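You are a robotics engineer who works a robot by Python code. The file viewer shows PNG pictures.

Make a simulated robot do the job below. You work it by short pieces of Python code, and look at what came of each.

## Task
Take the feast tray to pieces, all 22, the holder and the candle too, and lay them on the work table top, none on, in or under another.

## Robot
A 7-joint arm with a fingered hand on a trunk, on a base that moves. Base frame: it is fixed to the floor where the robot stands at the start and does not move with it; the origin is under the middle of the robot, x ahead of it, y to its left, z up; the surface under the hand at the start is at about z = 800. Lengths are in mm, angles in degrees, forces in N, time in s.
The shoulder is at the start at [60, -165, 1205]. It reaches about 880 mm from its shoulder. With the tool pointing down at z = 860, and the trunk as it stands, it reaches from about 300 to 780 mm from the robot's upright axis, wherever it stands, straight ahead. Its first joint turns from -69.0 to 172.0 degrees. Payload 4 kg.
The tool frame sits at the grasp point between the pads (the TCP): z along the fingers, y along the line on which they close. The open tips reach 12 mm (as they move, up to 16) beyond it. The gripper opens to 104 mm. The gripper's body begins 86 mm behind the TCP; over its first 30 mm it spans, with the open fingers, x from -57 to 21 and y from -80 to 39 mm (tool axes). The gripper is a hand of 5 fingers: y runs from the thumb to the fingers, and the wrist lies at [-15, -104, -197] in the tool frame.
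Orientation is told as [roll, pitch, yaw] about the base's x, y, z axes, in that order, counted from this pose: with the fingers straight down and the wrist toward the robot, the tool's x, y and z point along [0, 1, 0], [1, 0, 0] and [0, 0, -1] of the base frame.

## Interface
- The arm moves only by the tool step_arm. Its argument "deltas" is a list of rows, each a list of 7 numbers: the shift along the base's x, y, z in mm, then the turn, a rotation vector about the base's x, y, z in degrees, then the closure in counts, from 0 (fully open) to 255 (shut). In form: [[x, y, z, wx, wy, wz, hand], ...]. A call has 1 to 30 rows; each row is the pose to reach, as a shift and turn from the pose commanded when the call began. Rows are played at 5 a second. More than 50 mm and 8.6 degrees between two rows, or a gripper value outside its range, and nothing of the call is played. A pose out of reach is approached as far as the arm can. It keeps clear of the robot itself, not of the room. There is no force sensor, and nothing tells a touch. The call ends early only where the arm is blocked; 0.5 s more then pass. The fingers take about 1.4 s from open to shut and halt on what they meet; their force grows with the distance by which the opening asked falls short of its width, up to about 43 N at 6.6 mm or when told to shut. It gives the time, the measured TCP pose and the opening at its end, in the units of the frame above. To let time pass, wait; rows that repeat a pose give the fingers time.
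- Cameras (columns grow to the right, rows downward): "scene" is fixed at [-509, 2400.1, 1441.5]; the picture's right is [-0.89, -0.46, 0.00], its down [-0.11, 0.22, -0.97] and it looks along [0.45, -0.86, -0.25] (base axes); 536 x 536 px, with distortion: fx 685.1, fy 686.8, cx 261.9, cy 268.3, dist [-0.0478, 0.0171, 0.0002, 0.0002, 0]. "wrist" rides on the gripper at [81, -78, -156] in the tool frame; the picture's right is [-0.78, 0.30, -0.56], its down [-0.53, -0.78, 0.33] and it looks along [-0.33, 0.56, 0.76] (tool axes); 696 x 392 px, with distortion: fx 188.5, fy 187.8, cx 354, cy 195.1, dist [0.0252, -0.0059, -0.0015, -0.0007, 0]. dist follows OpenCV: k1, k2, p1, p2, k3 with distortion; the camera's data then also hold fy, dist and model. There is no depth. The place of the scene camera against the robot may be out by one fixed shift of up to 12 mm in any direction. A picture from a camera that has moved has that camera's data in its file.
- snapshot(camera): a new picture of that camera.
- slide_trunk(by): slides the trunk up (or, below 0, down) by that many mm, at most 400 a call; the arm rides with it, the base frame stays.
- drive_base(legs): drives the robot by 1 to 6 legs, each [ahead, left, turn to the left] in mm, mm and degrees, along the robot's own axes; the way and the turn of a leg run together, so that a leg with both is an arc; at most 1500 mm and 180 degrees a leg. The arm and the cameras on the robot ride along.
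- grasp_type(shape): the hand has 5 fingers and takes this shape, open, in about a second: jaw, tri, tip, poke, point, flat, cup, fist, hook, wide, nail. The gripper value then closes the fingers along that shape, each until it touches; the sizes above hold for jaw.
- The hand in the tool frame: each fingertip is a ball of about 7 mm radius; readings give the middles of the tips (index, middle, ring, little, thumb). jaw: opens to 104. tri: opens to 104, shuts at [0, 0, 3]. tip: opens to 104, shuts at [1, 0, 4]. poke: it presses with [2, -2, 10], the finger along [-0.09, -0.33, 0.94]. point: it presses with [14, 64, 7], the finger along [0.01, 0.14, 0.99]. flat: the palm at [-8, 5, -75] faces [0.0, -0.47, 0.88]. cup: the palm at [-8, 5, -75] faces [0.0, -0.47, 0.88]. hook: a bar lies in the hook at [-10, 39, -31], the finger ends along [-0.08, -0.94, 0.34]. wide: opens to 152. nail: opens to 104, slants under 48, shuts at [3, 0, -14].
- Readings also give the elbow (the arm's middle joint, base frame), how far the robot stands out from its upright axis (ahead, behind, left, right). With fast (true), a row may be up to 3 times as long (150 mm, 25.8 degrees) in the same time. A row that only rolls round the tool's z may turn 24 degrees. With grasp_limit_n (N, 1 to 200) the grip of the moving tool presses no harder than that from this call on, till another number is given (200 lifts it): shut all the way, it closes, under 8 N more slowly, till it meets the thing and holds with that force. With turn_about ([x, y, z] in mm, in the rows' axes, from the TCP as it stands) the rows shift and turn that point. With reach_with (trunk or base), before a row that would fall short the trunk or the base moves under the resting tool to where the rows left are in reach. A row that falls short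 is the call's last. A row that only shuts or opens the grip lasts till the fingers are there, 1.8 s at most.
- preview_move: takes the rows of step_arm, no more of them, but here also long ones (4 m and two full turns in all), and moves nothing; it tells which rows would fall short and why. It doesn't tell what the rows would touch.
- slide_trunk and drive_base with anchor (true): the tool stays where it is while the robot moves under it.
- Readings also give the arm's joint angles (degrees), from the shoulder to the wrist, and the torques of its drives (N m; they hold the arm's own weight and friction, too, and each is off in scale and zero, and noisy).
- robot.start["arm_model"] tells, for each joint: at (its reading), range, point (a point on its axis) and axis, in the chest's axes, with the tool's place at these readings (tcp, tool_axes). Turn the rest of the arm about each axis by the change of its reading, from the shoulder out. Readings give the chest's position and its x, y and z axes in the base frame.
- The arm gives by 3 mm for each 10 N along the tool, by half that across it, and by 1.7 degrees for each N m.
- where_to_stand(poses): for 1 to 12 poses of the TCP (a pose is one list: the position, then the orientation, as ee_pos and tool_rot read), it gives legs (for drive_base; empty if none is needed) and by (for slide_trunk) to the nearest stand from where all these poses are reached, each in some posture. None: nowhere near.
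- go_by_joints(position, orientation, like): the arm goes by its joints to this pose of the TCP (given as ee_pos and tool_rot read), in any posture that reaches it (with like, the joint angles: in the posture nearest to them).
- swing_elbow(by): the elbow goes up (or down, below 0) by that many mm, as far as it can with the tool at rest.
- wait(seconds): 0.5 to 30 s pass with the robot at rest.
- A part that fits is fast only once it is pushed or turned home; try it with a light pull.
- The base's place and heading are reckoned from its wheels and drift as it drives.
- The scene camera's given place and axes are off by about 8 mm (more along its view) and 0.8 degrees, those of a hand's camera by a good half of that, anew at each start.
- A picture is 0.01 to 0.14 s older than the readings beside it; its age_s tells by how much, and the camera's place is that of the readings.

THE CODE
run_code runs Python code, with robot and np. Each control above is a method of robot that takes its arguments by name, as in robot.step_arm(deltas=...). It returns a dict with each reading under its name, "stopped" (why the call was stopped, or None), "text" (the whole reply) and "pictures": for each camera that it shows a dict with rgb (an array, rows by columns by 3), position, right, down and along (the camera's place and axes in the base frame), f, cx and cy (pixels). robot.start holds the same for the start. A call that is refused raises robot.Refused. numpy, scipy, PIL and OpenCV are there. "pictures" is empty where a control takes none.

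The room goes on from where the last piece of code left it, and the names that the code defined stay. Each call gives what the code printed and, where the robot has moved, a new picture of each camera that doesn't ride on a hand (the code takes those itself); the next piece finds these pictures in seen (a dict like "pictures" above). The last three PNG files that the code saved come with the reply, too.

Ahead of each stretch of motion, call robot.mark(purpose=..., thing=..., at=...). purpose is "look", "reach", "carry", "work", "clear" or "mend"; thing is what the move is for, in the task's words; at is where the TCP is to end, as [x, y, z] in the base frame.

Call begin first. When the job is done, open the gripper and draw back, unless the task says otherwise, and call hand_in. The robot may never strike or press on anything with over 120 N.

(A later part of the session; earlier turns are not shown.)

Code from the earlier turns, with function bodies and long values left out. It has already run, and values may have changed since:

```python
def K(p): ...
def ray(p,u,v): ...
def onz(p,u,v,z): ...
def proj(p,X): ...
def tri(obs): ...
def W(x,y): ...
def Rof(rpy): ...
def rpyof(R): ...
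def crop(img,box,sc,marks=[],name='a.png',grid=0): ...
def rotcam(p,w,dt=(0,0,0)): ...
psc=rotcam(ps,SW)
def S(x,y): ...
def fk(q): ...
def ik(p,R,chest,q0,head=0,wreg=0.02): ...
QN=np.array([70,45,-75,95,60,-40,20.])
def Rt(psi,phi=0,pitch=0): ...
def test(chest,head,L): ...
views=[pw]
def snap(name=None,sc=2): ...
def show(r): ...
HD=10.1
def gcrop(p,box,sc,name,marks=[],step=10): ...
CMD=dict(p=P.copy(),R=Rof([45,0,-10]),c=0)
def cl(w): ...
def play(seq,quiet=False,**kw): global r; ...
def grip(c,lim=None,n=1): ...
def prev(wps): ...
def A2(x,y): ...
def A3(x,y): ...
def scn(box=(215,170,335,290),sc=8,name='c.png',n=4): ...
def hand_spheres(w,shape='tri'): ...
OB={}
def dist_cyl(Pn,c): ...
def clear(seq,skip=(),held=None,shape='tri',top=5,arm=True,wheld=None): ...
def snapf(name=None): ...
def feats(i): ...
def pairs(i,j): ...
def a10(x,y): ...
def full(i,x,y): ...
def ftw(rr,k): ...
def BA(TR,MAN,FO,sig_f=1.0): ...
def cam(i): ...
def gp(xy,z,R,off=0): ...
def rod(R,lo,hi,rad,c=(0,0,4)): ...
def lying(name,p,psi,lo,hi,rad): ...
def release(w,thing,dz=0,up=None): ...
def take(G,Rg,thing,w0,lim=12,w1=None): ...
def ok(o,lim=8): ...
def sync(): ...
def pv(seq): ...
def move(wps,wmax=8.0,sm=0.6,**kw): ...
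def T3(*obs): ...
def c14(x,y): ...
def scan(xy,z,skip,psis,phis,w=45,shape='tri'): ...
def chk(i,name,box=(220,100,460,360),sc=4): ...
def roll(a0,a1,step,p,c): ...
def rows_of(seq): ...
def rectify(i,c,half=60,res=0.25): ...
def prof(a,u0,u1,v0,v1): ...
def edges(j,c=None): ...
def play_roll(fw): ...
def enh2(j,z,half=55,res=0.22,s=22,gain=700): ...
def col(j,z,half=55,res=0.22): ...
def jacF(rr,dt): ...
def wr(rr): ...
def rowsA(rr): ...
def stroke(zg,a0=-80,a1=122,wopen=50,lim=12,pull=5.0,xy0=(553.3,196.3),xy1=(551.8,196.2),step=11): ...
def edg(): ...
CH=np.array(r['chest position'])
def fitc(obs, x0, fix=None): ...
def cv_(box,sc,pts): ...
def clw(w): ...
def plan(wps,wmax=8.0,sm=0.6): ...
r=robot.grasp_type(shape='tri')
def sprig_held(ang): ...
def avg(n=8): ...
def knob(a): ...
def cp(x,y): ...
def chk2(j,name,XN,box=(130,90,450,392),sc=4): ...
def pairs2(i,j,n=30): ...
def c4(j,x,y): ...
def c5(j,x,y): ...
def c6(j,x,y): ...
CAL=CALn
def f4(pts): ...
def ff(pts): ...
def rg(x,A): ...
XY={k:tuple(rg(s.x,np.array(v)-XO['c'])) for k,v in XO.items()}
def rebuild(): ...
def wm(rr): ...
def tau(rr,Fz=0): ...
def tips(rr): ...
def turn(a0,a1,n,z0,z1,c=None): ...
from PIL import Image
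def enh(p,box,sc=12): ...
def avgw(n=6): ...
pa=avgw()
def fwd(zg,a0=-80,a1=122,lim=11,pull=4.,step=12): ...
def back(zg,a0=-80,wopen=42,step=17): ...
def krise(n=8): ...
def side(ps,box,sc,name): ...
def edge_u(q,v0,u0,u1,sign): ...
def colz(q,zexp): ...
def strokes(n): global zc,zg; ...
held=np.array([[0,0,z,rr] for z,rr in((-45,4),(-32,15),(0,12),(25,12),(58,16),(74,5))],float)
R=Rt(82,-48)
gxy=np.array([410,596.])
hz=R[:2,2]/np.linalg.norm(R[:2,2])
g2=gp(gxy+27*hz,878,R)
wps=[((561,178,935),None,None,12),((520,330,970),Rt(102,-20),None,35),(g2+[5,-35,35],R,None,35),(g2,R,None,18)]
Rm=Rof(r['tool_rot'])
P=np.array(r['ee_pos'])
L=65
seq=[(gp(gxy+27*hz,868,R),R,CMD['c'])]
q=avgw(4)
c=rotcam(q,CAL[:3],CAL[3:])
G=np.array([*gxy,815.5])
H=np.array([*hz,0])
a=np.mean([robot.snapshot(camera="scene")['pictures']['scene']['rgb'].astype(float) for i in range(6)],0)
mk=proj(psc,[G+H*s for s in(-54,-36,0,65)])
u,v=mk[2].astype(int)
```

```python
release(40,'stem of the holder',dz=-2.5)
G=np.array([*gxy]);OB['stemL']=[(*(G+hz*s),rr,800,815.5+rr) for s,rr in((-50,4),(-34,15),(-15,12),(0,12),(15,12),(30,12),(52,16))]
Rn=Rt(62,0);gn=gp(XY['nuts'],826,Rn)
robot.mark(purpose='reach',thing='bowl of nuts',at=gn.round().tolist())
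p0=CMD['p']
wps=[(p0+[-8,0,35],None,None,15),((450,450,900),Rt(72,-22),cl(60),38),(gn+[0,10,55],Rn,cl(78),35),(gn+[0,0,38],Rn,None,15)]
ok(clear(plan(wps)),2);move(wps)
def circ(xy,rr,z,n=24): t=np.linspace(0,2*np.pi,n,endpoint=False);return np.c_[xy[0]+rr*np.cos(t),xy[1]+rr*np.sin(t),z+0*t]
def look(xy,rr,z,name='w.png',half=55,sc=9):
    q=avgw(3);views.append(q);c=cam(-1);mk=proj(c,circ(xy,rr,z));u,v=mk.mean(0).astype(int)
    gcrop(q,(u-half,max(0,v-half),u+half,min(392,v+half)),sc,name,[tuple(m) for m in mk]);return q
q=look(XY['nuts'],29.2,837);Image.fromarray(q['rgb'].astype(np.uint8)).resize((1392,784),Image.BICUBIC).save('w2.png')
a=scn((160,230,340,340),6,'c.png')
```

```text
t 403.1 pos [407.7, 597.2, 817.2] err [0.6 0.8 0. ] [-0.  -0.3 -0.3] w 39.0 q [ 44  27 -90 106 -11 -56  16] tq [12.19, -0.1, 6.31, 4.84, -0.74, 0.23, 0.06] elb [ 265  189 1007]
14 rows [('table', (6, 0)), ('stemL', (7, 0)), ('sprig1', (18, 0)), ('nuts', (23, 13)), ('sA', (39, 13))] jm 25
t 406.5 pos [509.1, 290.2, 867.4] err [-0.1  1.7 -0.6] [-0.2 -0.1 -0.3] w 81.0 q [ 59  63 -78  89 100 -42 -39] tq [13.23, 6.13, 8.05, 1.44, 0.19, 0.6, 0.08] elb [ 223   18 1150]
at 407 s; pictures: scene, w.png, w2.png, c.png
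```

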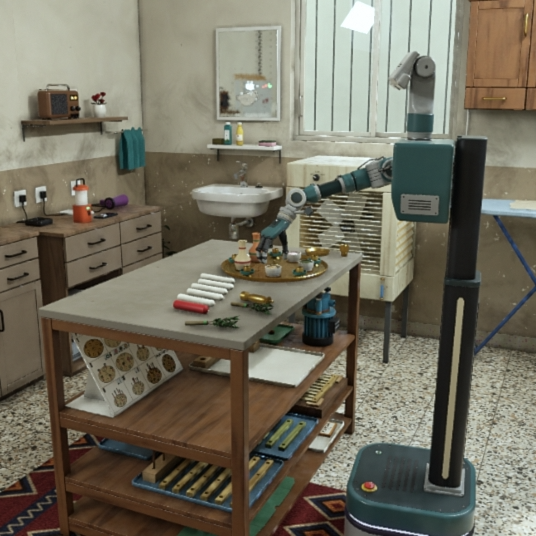

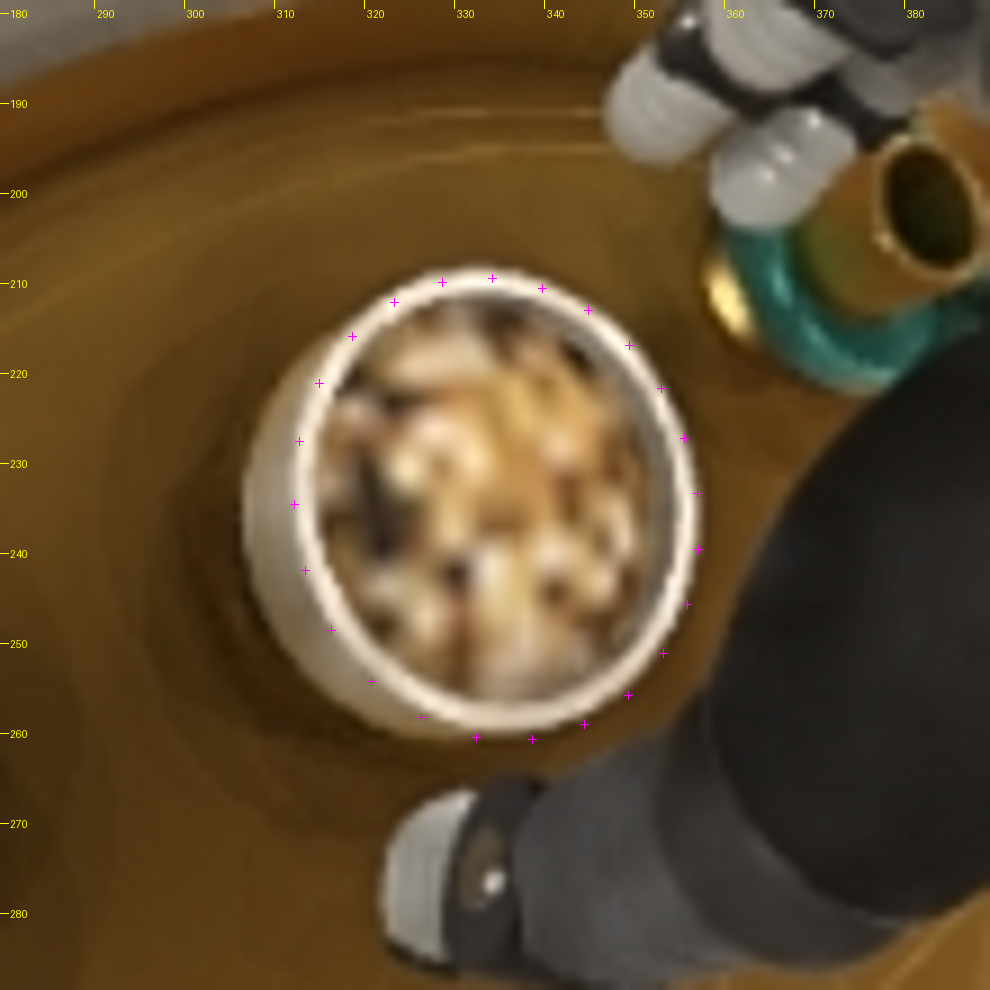

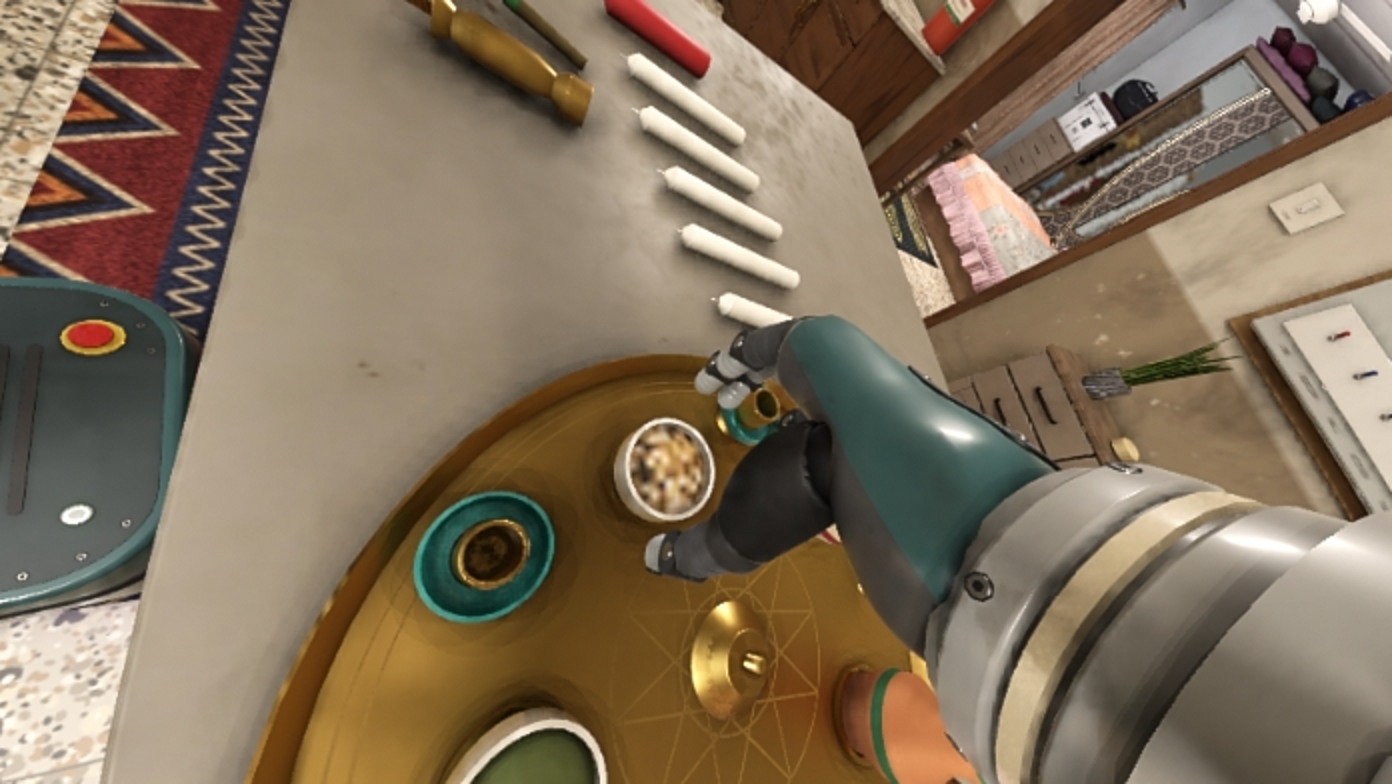

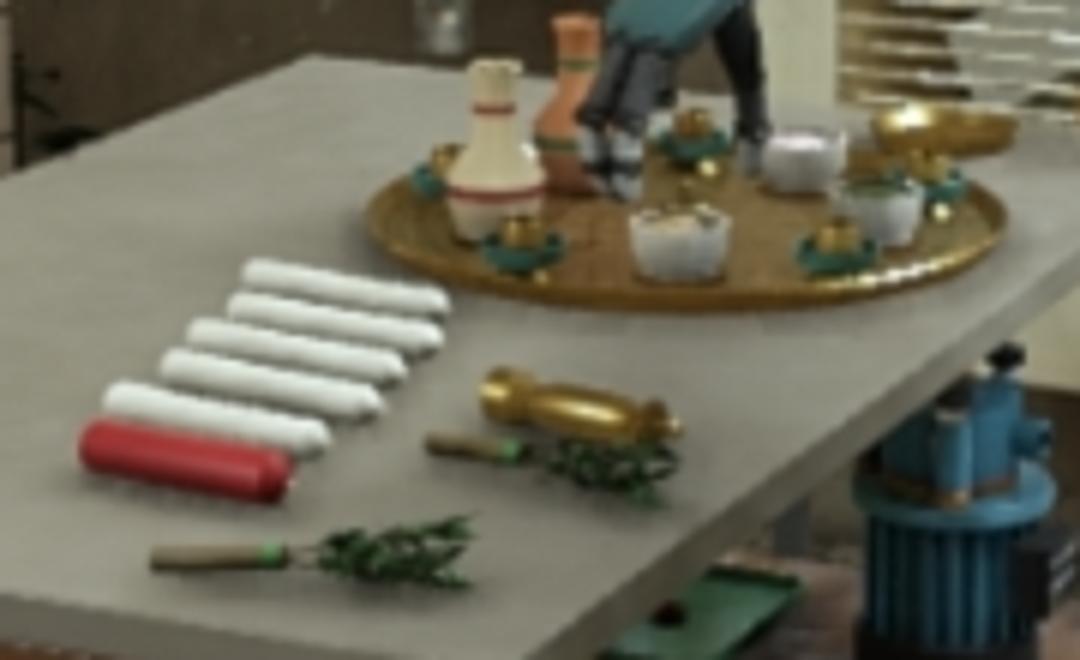

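```python
gn=gp(XY['nuts']+[0.6,0.2],826,Rn)
move([(gn,Rn,None,14)]);grip(cl(40),9);print(r['fingertips'])
dst=np.array([492,508.]);Rd=Rt(62,0);gd=gp(dst,822,Rd)
robot.mark(purpose='carry',thing='bowl of nuts',at=gd.round().tolist())
move([(gn+[0,0,30],None,None,10)]);print(r['fingertips'])
q=look(XY['nuts'],29.2,867);a=scn((230,220,330,300),10,'c.png')
```

```text
Traceback (most recent call last):
  File "code117", line 1, in <module>
    gn=gp(XY['nuts']+[0.6,0.2],826,Rn)
          ~~~~~~~~~~^~~~~~~~~~
TypeError: can only concatenate tuple (not "list") to tuple
at 407 s; pictures: none, as the robot has not moved
```

```python
for k in XY: XY[k]=np.array(XY[k],float)
gn=gp(XY['nuts']+[0.6,0.2],826,Rn)
move([(gn,Rn,None,14)]);grip(cl(40),9);print(r['fingertips'])
dst=np.array([492,508.]);Rd=Rt(62,0);gd=gp(dst,822,Rd)
robot.mark(purpose='carry',thing='bowl of nuts',at=gd.round().tolist())
move([(gn+[0,0,30],None,None,10)]);print(r['fingertips'])
q=look(XY['nuts'],29.2,867);a=scn((230,220,330,300),10,'c.png')
```

```text
t 408.2 pos [510.6, 288.8, 830.3] err [0.8 0.1 0.3] [-0.2 -0.1 -0.3] w 81.0 q [ 55  61 -78  85 101 -39 -42] tq [13.87, 6.5, 7.7, 1.26, 0.27, 0.55, 0.05] elb [ 226   29 1129]
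t 409.7 pos [510.3, 289.0, 830.4] err [0.5 0.3 0.4] [-0.1 -0.2 -0.3] w 49.3 q [ 55  61 -78  84 101 -39 -43] tq [12.09, 7.79, 7.29, 0.66, 0.16, 0.32, -0.02] elb [ 226   29 1129]
[[8.6, 31.0, 4.6], [-9.8, 31.6, 4.4], [-25.1, -7.5, -60.6], [-35.6, -8.6, -67.3], [0.0, -34.9, 2.7]]
t 411.2 pos [509.9, 288.6, 859.4] err [ 0.1 -0.1 -0.6] [-0.2 -0.1 -0.3] w 49.9 q [ 58  63 -77  88 100 -42 -40] tq [13.54, 6.63, 8.38, 1.61, 0.32, 0.62, 0.08] elb [ 222   22 1142]
[[8.9, 29.7, 4.3], [-9.8, 31.6, 4.4], [-25.1, -6.1, -64.9], [-37.1, -5.4, -70.5], [0.3, -36.3, 3.1]]
at 411 s; pictures: scene, w.png, c.png
```

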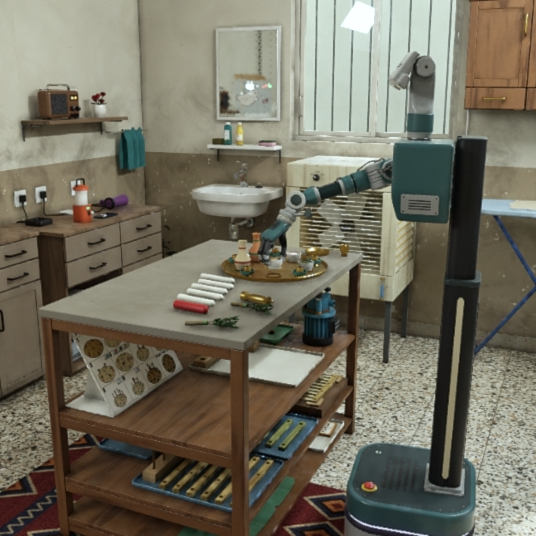

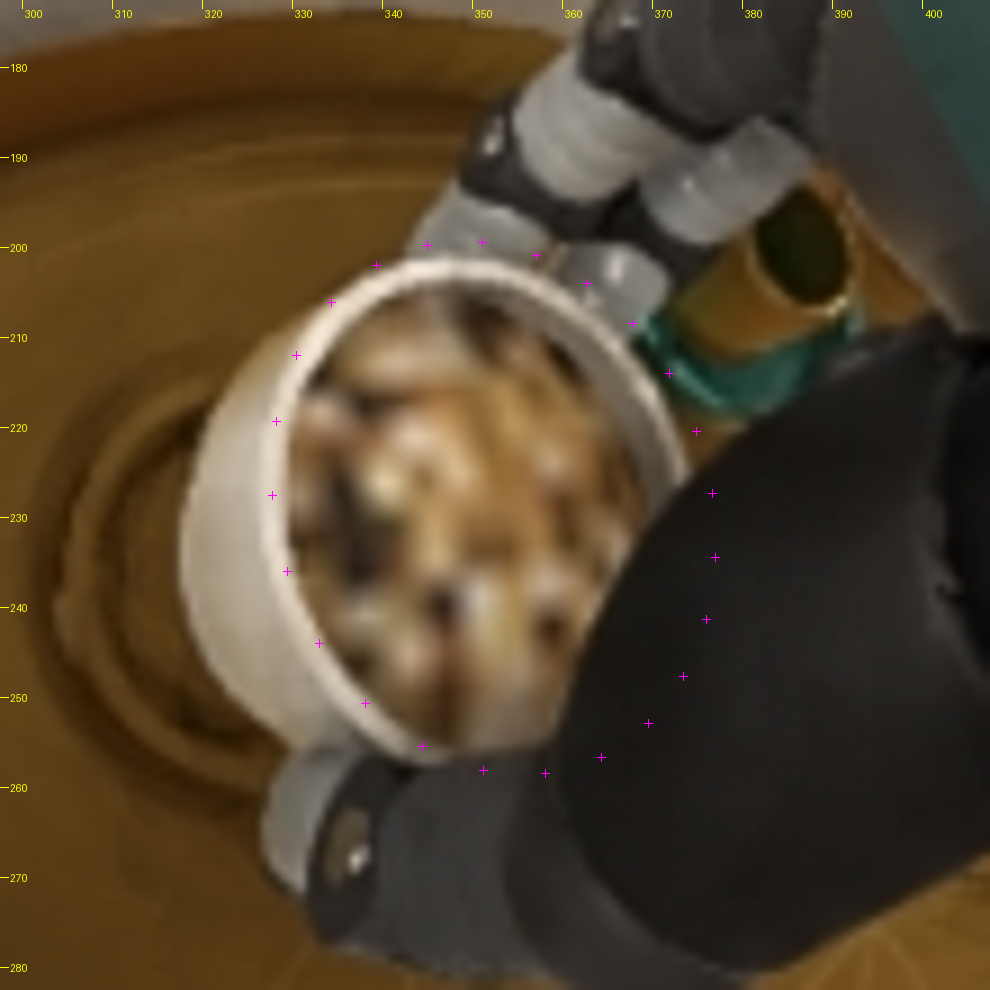

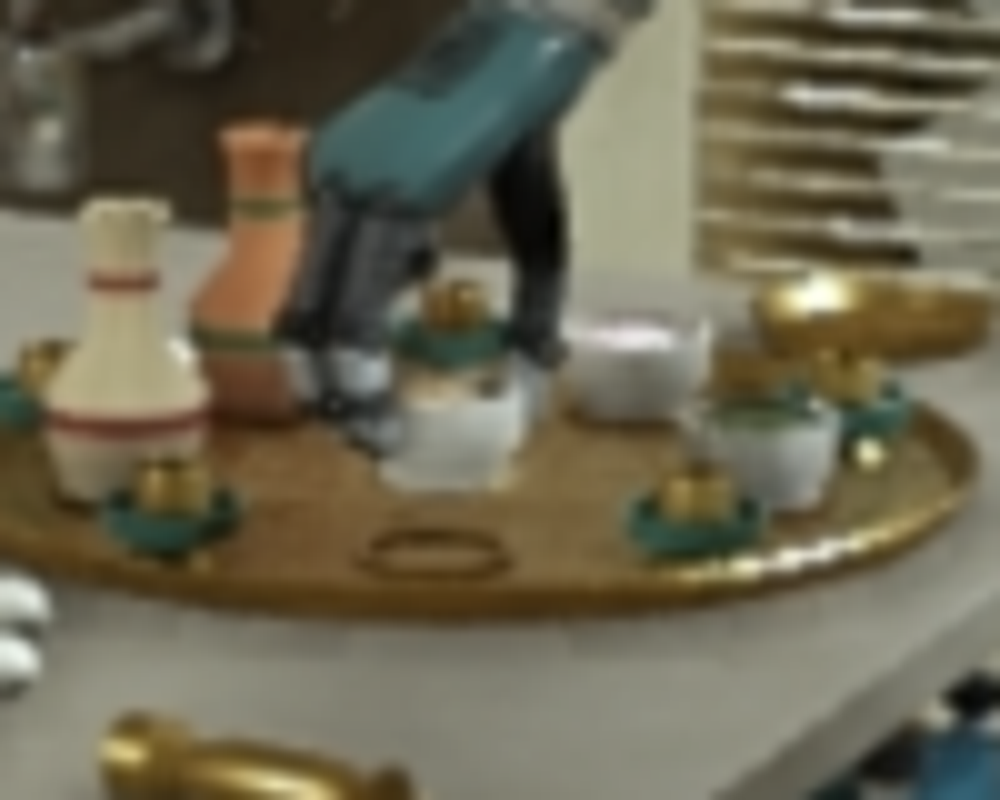

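```python
def hb(rr,z0,z1):  # spheres for a held round thing (tool z range)
    return np.array([[ (rr-6)*np.cos(t),(rr-6)*np.sin(t),z,6] for t in np.linspace(0,2*np.pi,12,endpoint=False) for z in (z0+6,z1-6)])
OB.pop('nuts')
wps=[((505,335,868),None,None,25),(gd+[2,-22,32],Rd,None,32),(gd+[0,0,12],None,None,14),(gd+[0,0,-0.5],None,None,6)]
ok(clear(plan(wps),held=hb(29,-7,26)));move(wps);print(r['fingertips'])
q=look(dst,29.2,833);a=scn((200,240,300,320),10,'c.png')
```

```text
13 rows [('table', (-2, 12)), ('tray', (19, 3)), ('wA', (28, 8)), ('wB', (30, 12)), ('sA', (37, 1))] jm 50
t 414.1 pos [492.6, 508.2, 826.0] err [0.6 0.2 0.5] [-0.1 -0.2 -0.4] w 49.9 q [ 61  38 -84  88  68 -40   0] tq [15.32, 1.97, 7.46, 1.86, -0.07, 0.65, -0.01] elb [ 301  136 1099]
[[8.9, 29.7, 4.3], [-9.8, 31.6, 4.4], [-25.1, -6.1, -64.9], [-37.1, -5.4, -70.5], [0.3, -36.3, 3.1]]
at 414 s; pictures: scene, w.png, c.png
```

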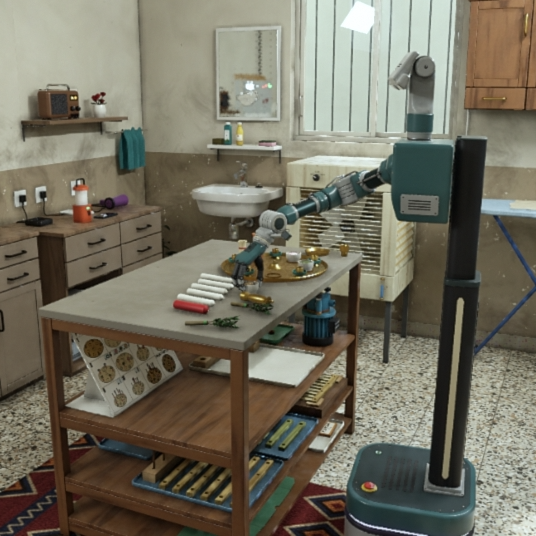

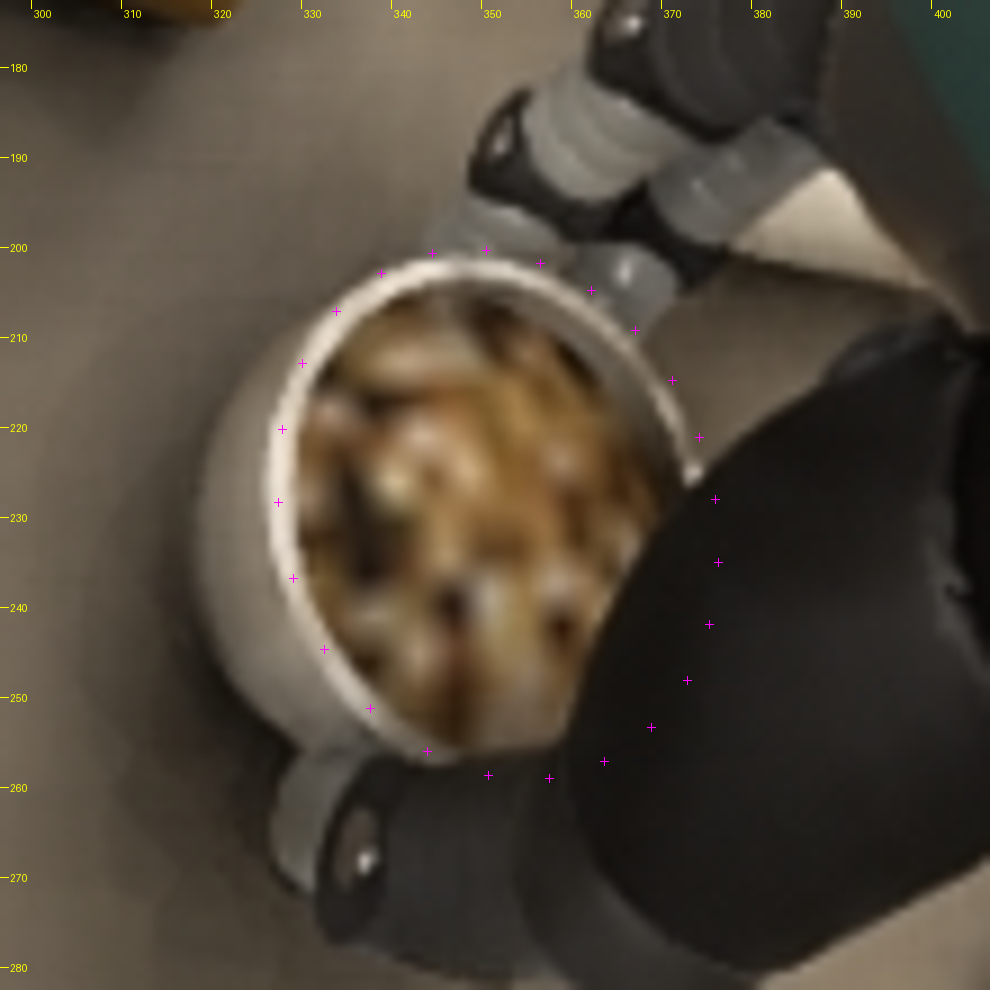

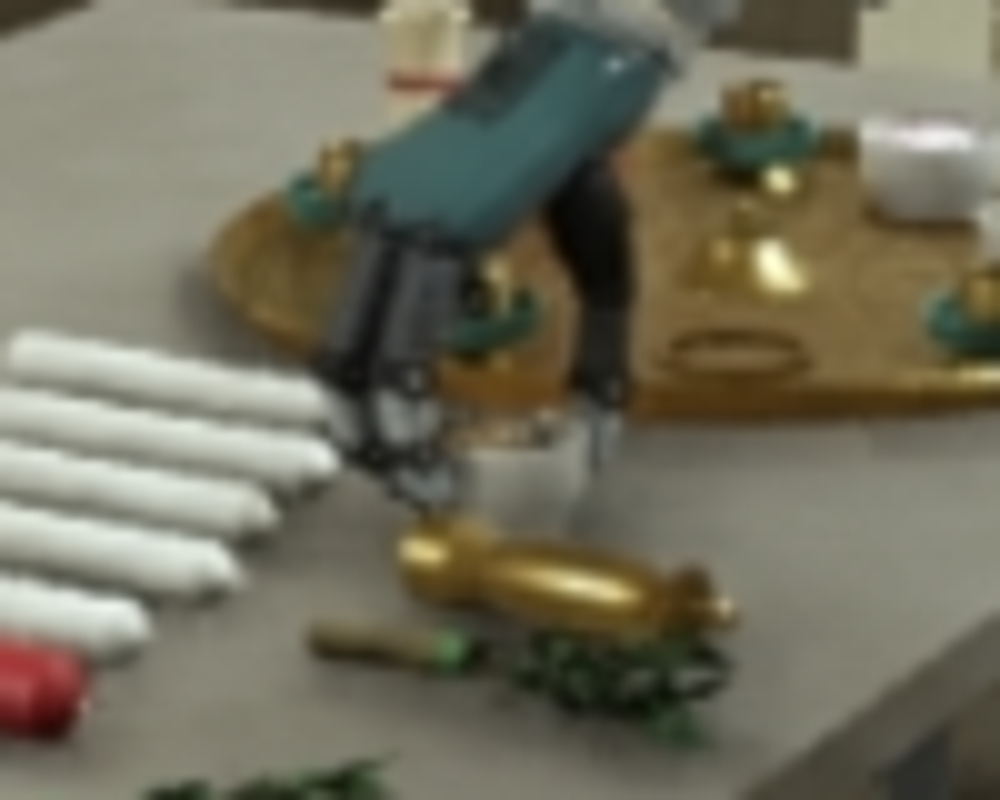

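```python
release(72,'bowl of nuts',dz=-1.5);OB['nutsP']=[(*dst,30,800,834)]
Rn=Rt(22,0);gn=gp(XY['green'],826,Rn)
robot.mark(purpose='reach',thing='green bowl',at=gn.round().tolist())
p0=CMD['p']
wps=[(p0+[0,0,36],None,None,15),((470,400,885),Rt(50,0),None,40),(gn+[3,25,52],Rn,cl(76),42),(gn+[0,0,36],Rn,None,18)]
ok(clear(plan(wps)),4);move(wps)
q=look(XY['green'],29.2,837);a=scn((200,230,340,330),7,'c.png')
```

```text
t 415.7 pos [492.4, 507.3, 823.5] err [ 0.4 -0.7 -0.5] [-0.2 -0.1 -0.4] w 73.2 q [ 60  38 -85  87  68 -39   0] tq [16.66, 2.5, 7.81, 2.33, -0.02, 0.79, 0.05] elb [ 301  138 1095]
14 rows [('nutsP', (5, 0)), ('table', (17, 0)), ('wB', (19, 0)), ('green', (21, 13)), ('sB', (33, 8))] jm 30
t 419.0 pos [437.4, 163.3, 865.4] err [-0.4 -0.6 -0.6] [-0.4 -0.1 -0.5] w 75.7 q [ 48  86 -79 109  58 -28  28] tq [8.11, 8.72, 7.59, 0.97, -0.22, 0.85, 0.06] elb [ 118  -43 1203]
at 419 s; pictures: scene, w.png, c.png
```

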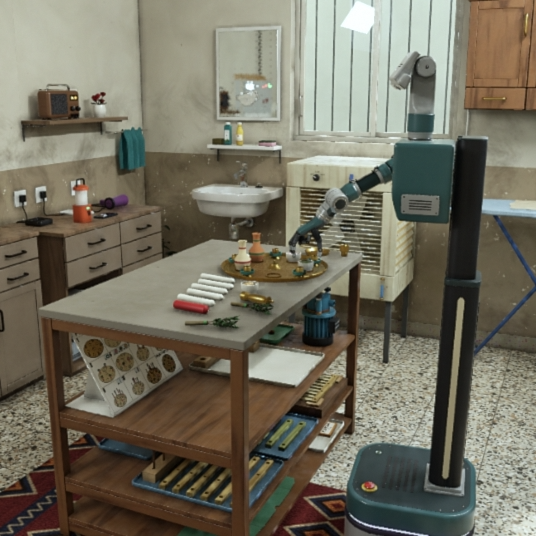

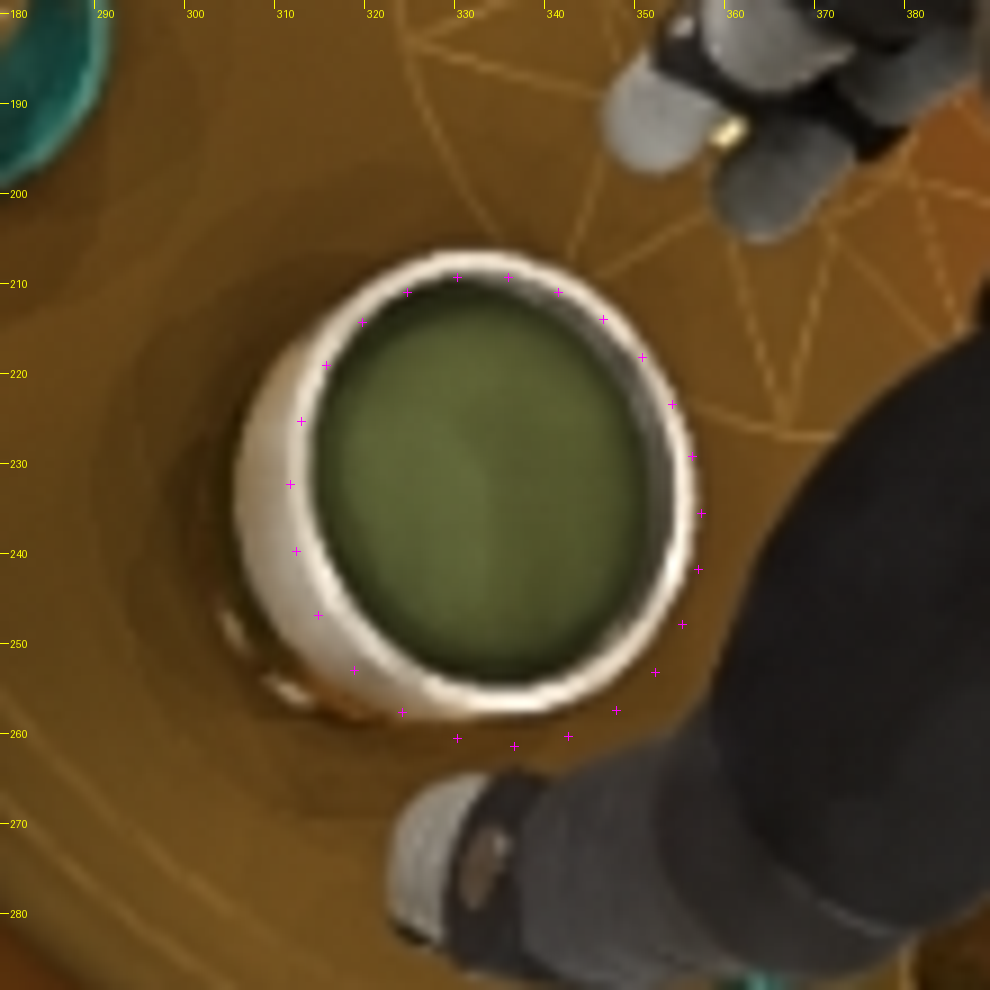

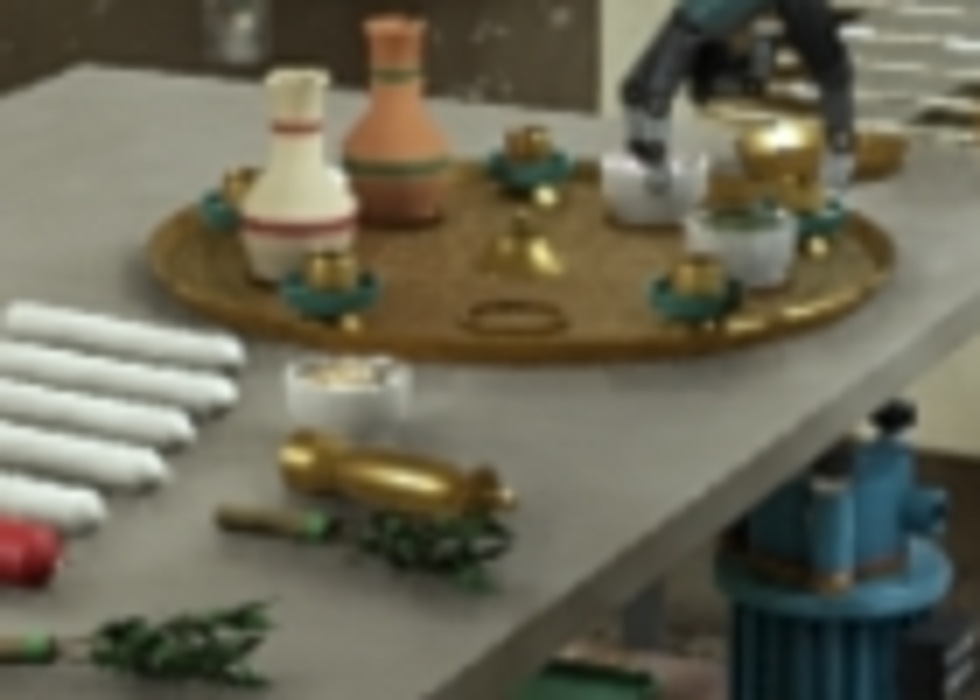

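```python
gn=gp(XY['green']+2.2*Rn[:2,1],826,Rn)
move([(gn,Rn,None,14)]);grip(cl(40),9);print(r['fingertips']);assert 46<r['width']<56
dst=np.array([418,510.]);Rd=Rt(55,0);gd=gp(dst,822,Rd);OB.pop('green')
robot.mark(purpose='carry',thing='green bowl',at=gd.round().tolist())
wps=[(gn+[0,0,18],None,None,9),(gn+[0,8,52],None,None,15),((428,290,885),Rt(36,0),None,30),(gd+[2,-25,38],Rd,None,32),(gd+[0,0,12],None,None,14),(gd+[0,0,-1.5],None,None,6)]
ok(clear(plan(wps),held=hb(29,-7,26)));move(wps);print(r['fingertips'])
q=look(dst,29.2,833);a=scn((200,240,300,320),10,'c.png')
```

```text
t 420.2 pos [440.4, 165.7, 829.8] err [ 0.6  1.  -0.2] [-0.4 -0.1 -0.2] w 75.7 q [ 45  83 -80 105  52 -24  32] tq [7.84, 10.3, 6.93, 0.97, -0.25, 0.71, 0.09] elb [ 134  -35 1190]
t 421.7 pos [440.2, 165.5, 829.6] err [ 0.4  0.8 -0.4] [-0.4 -0.3 -0.3] w 50.4 q [ 45  83 -80 105  52 -24  32] tq [8.02, 9.99, 7.54, 1.23, -0.23, 0.68, 0.03] elb [ 133  -36 1187]
[[8.8, 32.3, 4.0], [-9.0, 32.7, 3.4], [-24.2, -6.7, -60.0], [-35.0, -6.2, -66.7], [-0.2, -34.0, 3.6]]
21 rows [('table', (-2, 20)), ('nutsP', (14, 20)), ('sB', (18, 6)), ('stemL', (29, 20)), ('tray', (33, 10))] jm 26
t 426.3 pos [418.8, 510.0, 825.2] err [0.8 0.  0.7] [ 0.  -0.5 -0.3] w 50.5 q [ 55  42 -84 105  44 -45  28] tq [12.94, 2.8, 6.61, 2.03, -0.33, 0.48, -0.06] elb [ 279  113 1078]
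[[8.8, 32.3, 4.0], [-9.0, 32.7, 3.4], [-24.8, -5.1, -66.1], [-36.2, -4.7, -70.3], [-0.2, -34.0, 3.6]]
at 426 s; pictures: scene, w.png, c.png
```

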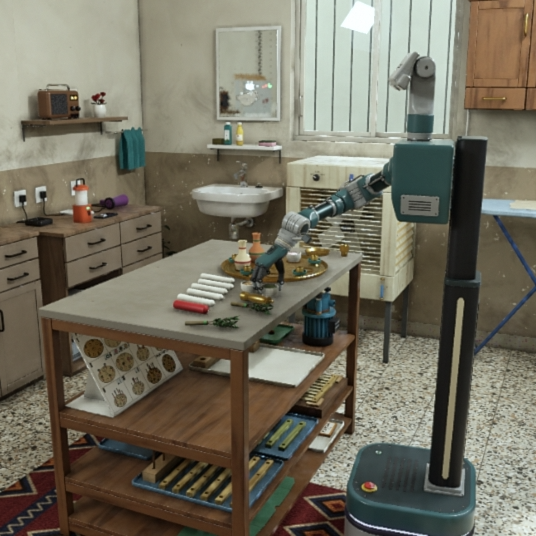

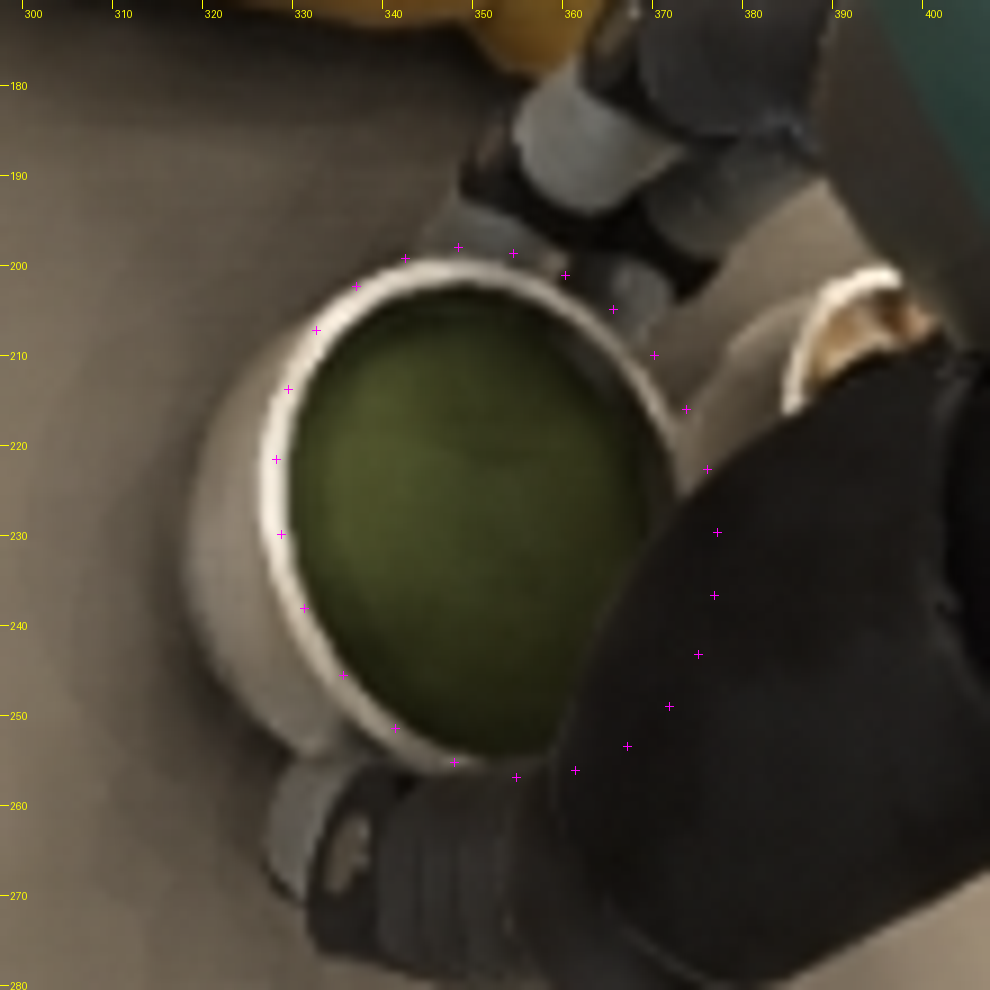

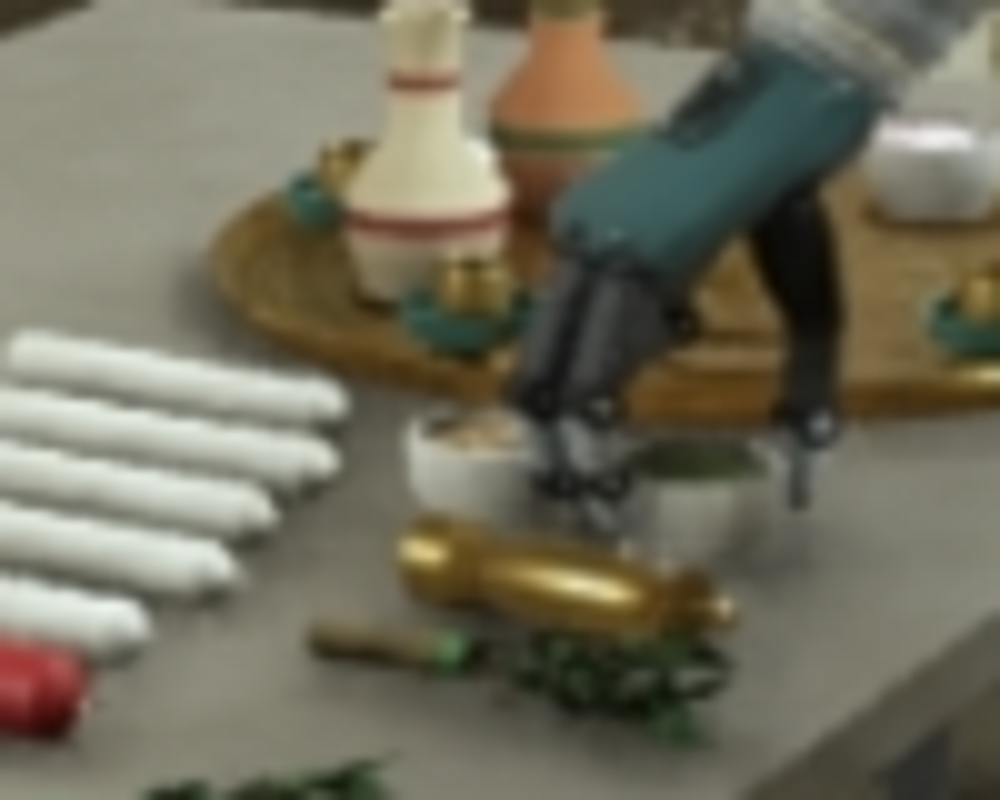

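```python
release(71,'green bowl',dz=-1.0);OB['greenP']=[(*dst,30,800,834)]
Rn=Rt(58,0);gn=gp(XY['B'],821,Rn)
robot.mark(purpose='reach',thing='teal ring',at=gn.round().tolist())
p0=CMD['p']
wps=[(p0+[0,0,36],None,None,15),((420,400,880),None,None,40),(gn+[0,25,50],Rn,None,42),(gn+[0,0,36],Rn,None,18)]
ok(clear(plan(wps)),3);move(wps)
q=look(XY['B'],26,825)
c=rotcam(pa,CAL[:3],CAL[3:])
for k in 'D':
    d=XY[k]-np.array(c['position'][:2]);d/=np.linalg.norm(d);n=np.array([-d[1],d[0]])
    mk=proj(c,[[*(XY[k]+n*s),z] for s in(-26,26) for z in(804,810,816,820,825)]+[[*(XY[k]-d*26),z] for z in (804,810,816,820,825)]);u,v=mk.mean(0).astype(int)
    gcrop(pa,(u-25,v-25,u+25,v+25),20,'w2.png',[tuple(m) for m in mk])
a=scn((280,250,320,290),20,'c.png',n=8)
```

```text
t 428.3 pos [419.5, 509.8, 822.7] err [ 1.5 -0.2 -0.8] [ 0.  -0.5 -0.3] w 71.0 q [ 55  42 -84 105  44 -45  28] tq [13.98, 2.44, 7.39, 3.11, -0.25, 0.71, 0.06] elb [ 277  112 1080]
11 rows [('greenP', (5, 0)), ('nutsP', (14, 0)), ('table', (17, 0)), ('stemL', (20, 0)), ('sB', (24, 9))] jm 29
t 431.0 pos [423.4, 257.9, 861.2] err [0.1 1.8 0.2] [-0.2 -0.6 -0.2] w 71.0 q [ 55  77 -83 106  93 -32 -29] tq [9.82, 7.43, 7.64, 1.07, 0.22, 0.62, -0.01] elb [ 160  -25 1179]
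at 431 s; pictures: scene, w.png, w2.png, c.png
```

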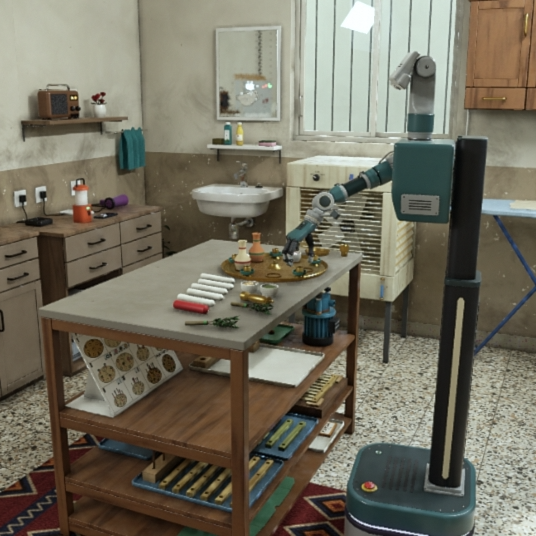

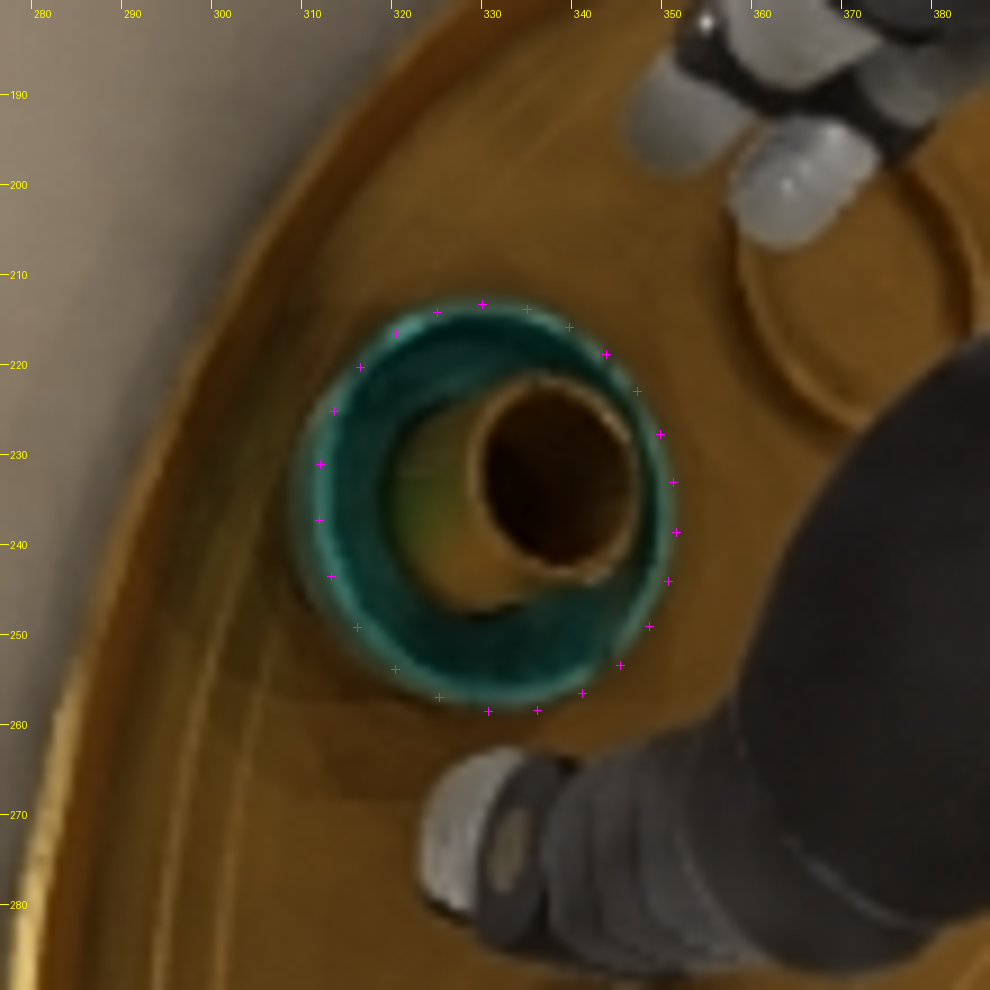

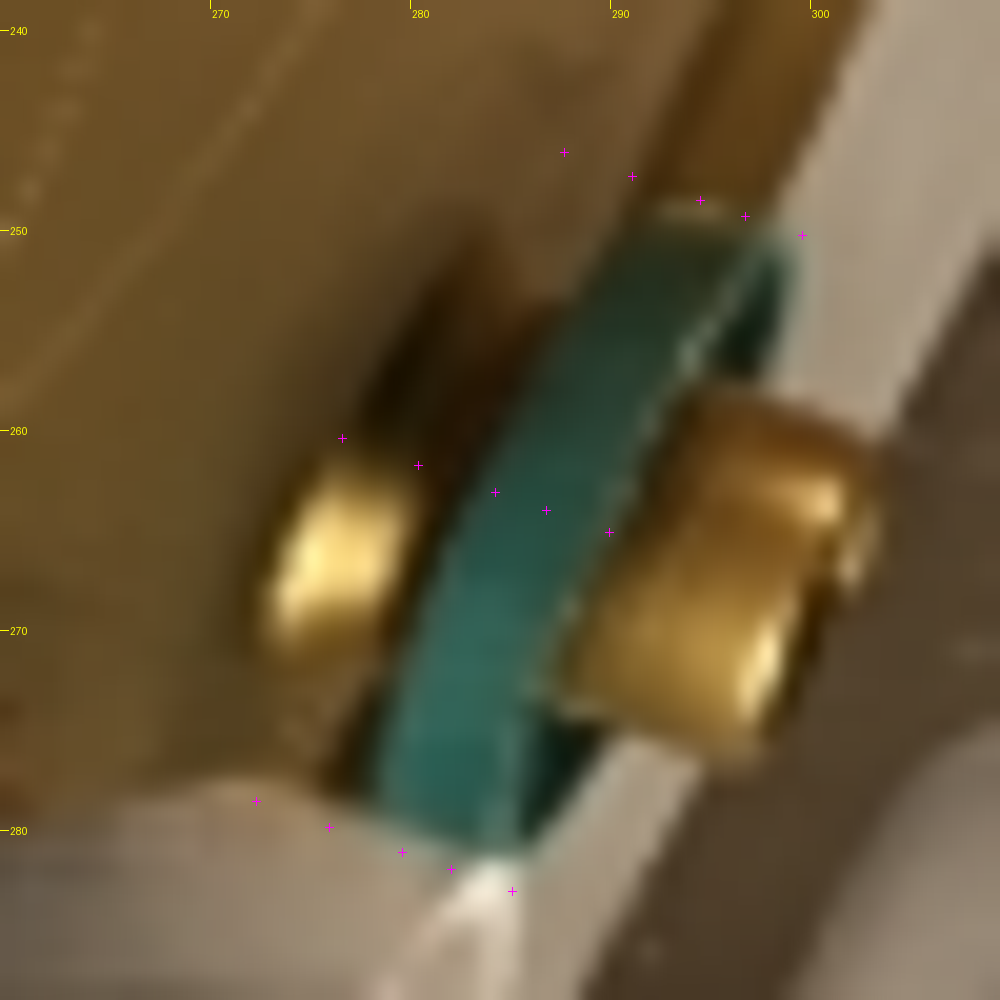

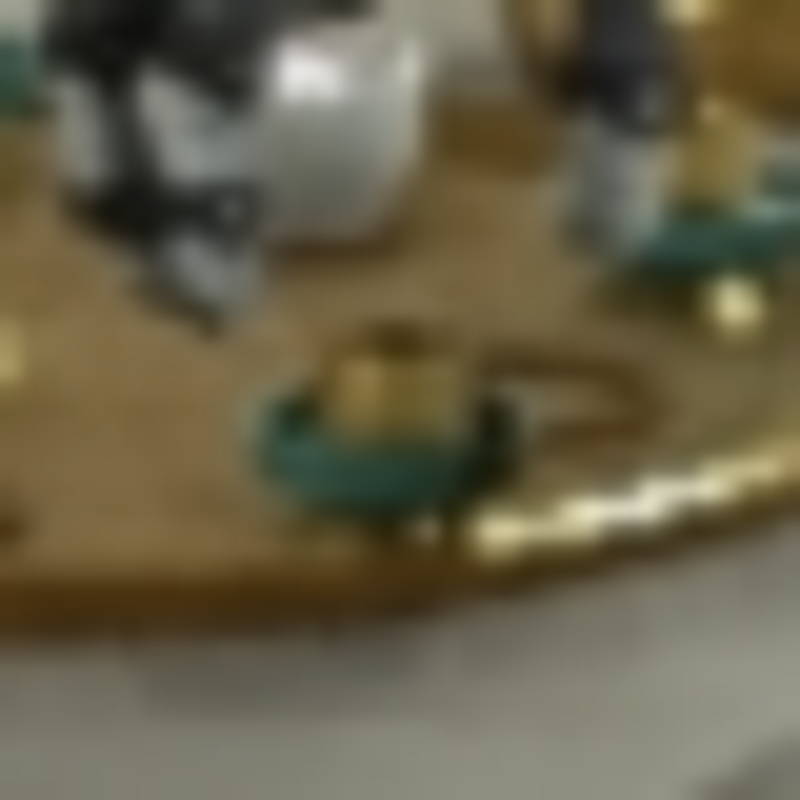

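```python
gn=gp(XY['B']-1.2*Rn[:2,1],821,Rn)
move([(gn,Rn,cl(68),13)]);grip(cl(34),6);print(r['fingertips']);assert 42<r['width']<54
dst=np.array([494,436.]);Rd=Rt(48,0);gd=gp(dst,808,Rd)
robot.mark(purpose='carry',thing='teal ring',at=gd.round().tolist())
move([(gn+[0,0,33],None,None,8)]);print(r['fingertips'])
q=look(XY['B'],26,858);a=scn((275,235,325,285),16,'c.png',n=8)
```

```text
t 432.7 pos [423.6, 254.5, 825.7] err [ 1.  -0.6  0.7] [-0.3 -0.5 -0.2] w 71.0 q [ 55  75 -88 102  94 -27 -32] tq [9.58, 7.34, 7.53, 1.34, 0.24, 0.64, -0.01] elb [ 173  -17 1168]
t 434.0 pos [423.7, 254.7, 825.7] err [ 1.1 -0.4  0.7] [-0.3 -0.5 -0.2] w 45.7 q [ 55  75 -88 102  94 -27 -32] tq [9.5, 7.54, 7.3, 0.97, 0.1, 0.63, 0.01] elb [ 173  -17 1168]
[[9.6, 28.8, 3.8], [-8.9, 29.1, 3.4], [-24.8, -6.8, -60.2], [-35.4, -8.1, -66.5], [-0.2, -30.9, 3.4]]
t 435.9 pos [423.4, 254.0, 857.4] err [ 0.8 -1.1 -0.6] [-0.3 -0.5 -0.2] w 45.4 q [ 57  78 -86 106  94 -31 -30] tq [9.44, 6.22, 7.55, 1.33, 0.13, 0.76, 0.06] elb [ 158  -24 1183]
[[9.3, 27.5, 3.8], [-8.7, 29.2, 3.7], [-25.0, -4.7, -66.0], [-36.9, -4.8, -70.2], [0.3, -32.1, 2.9]]
at 436 s; pictures: scene, w.png, c.png
```

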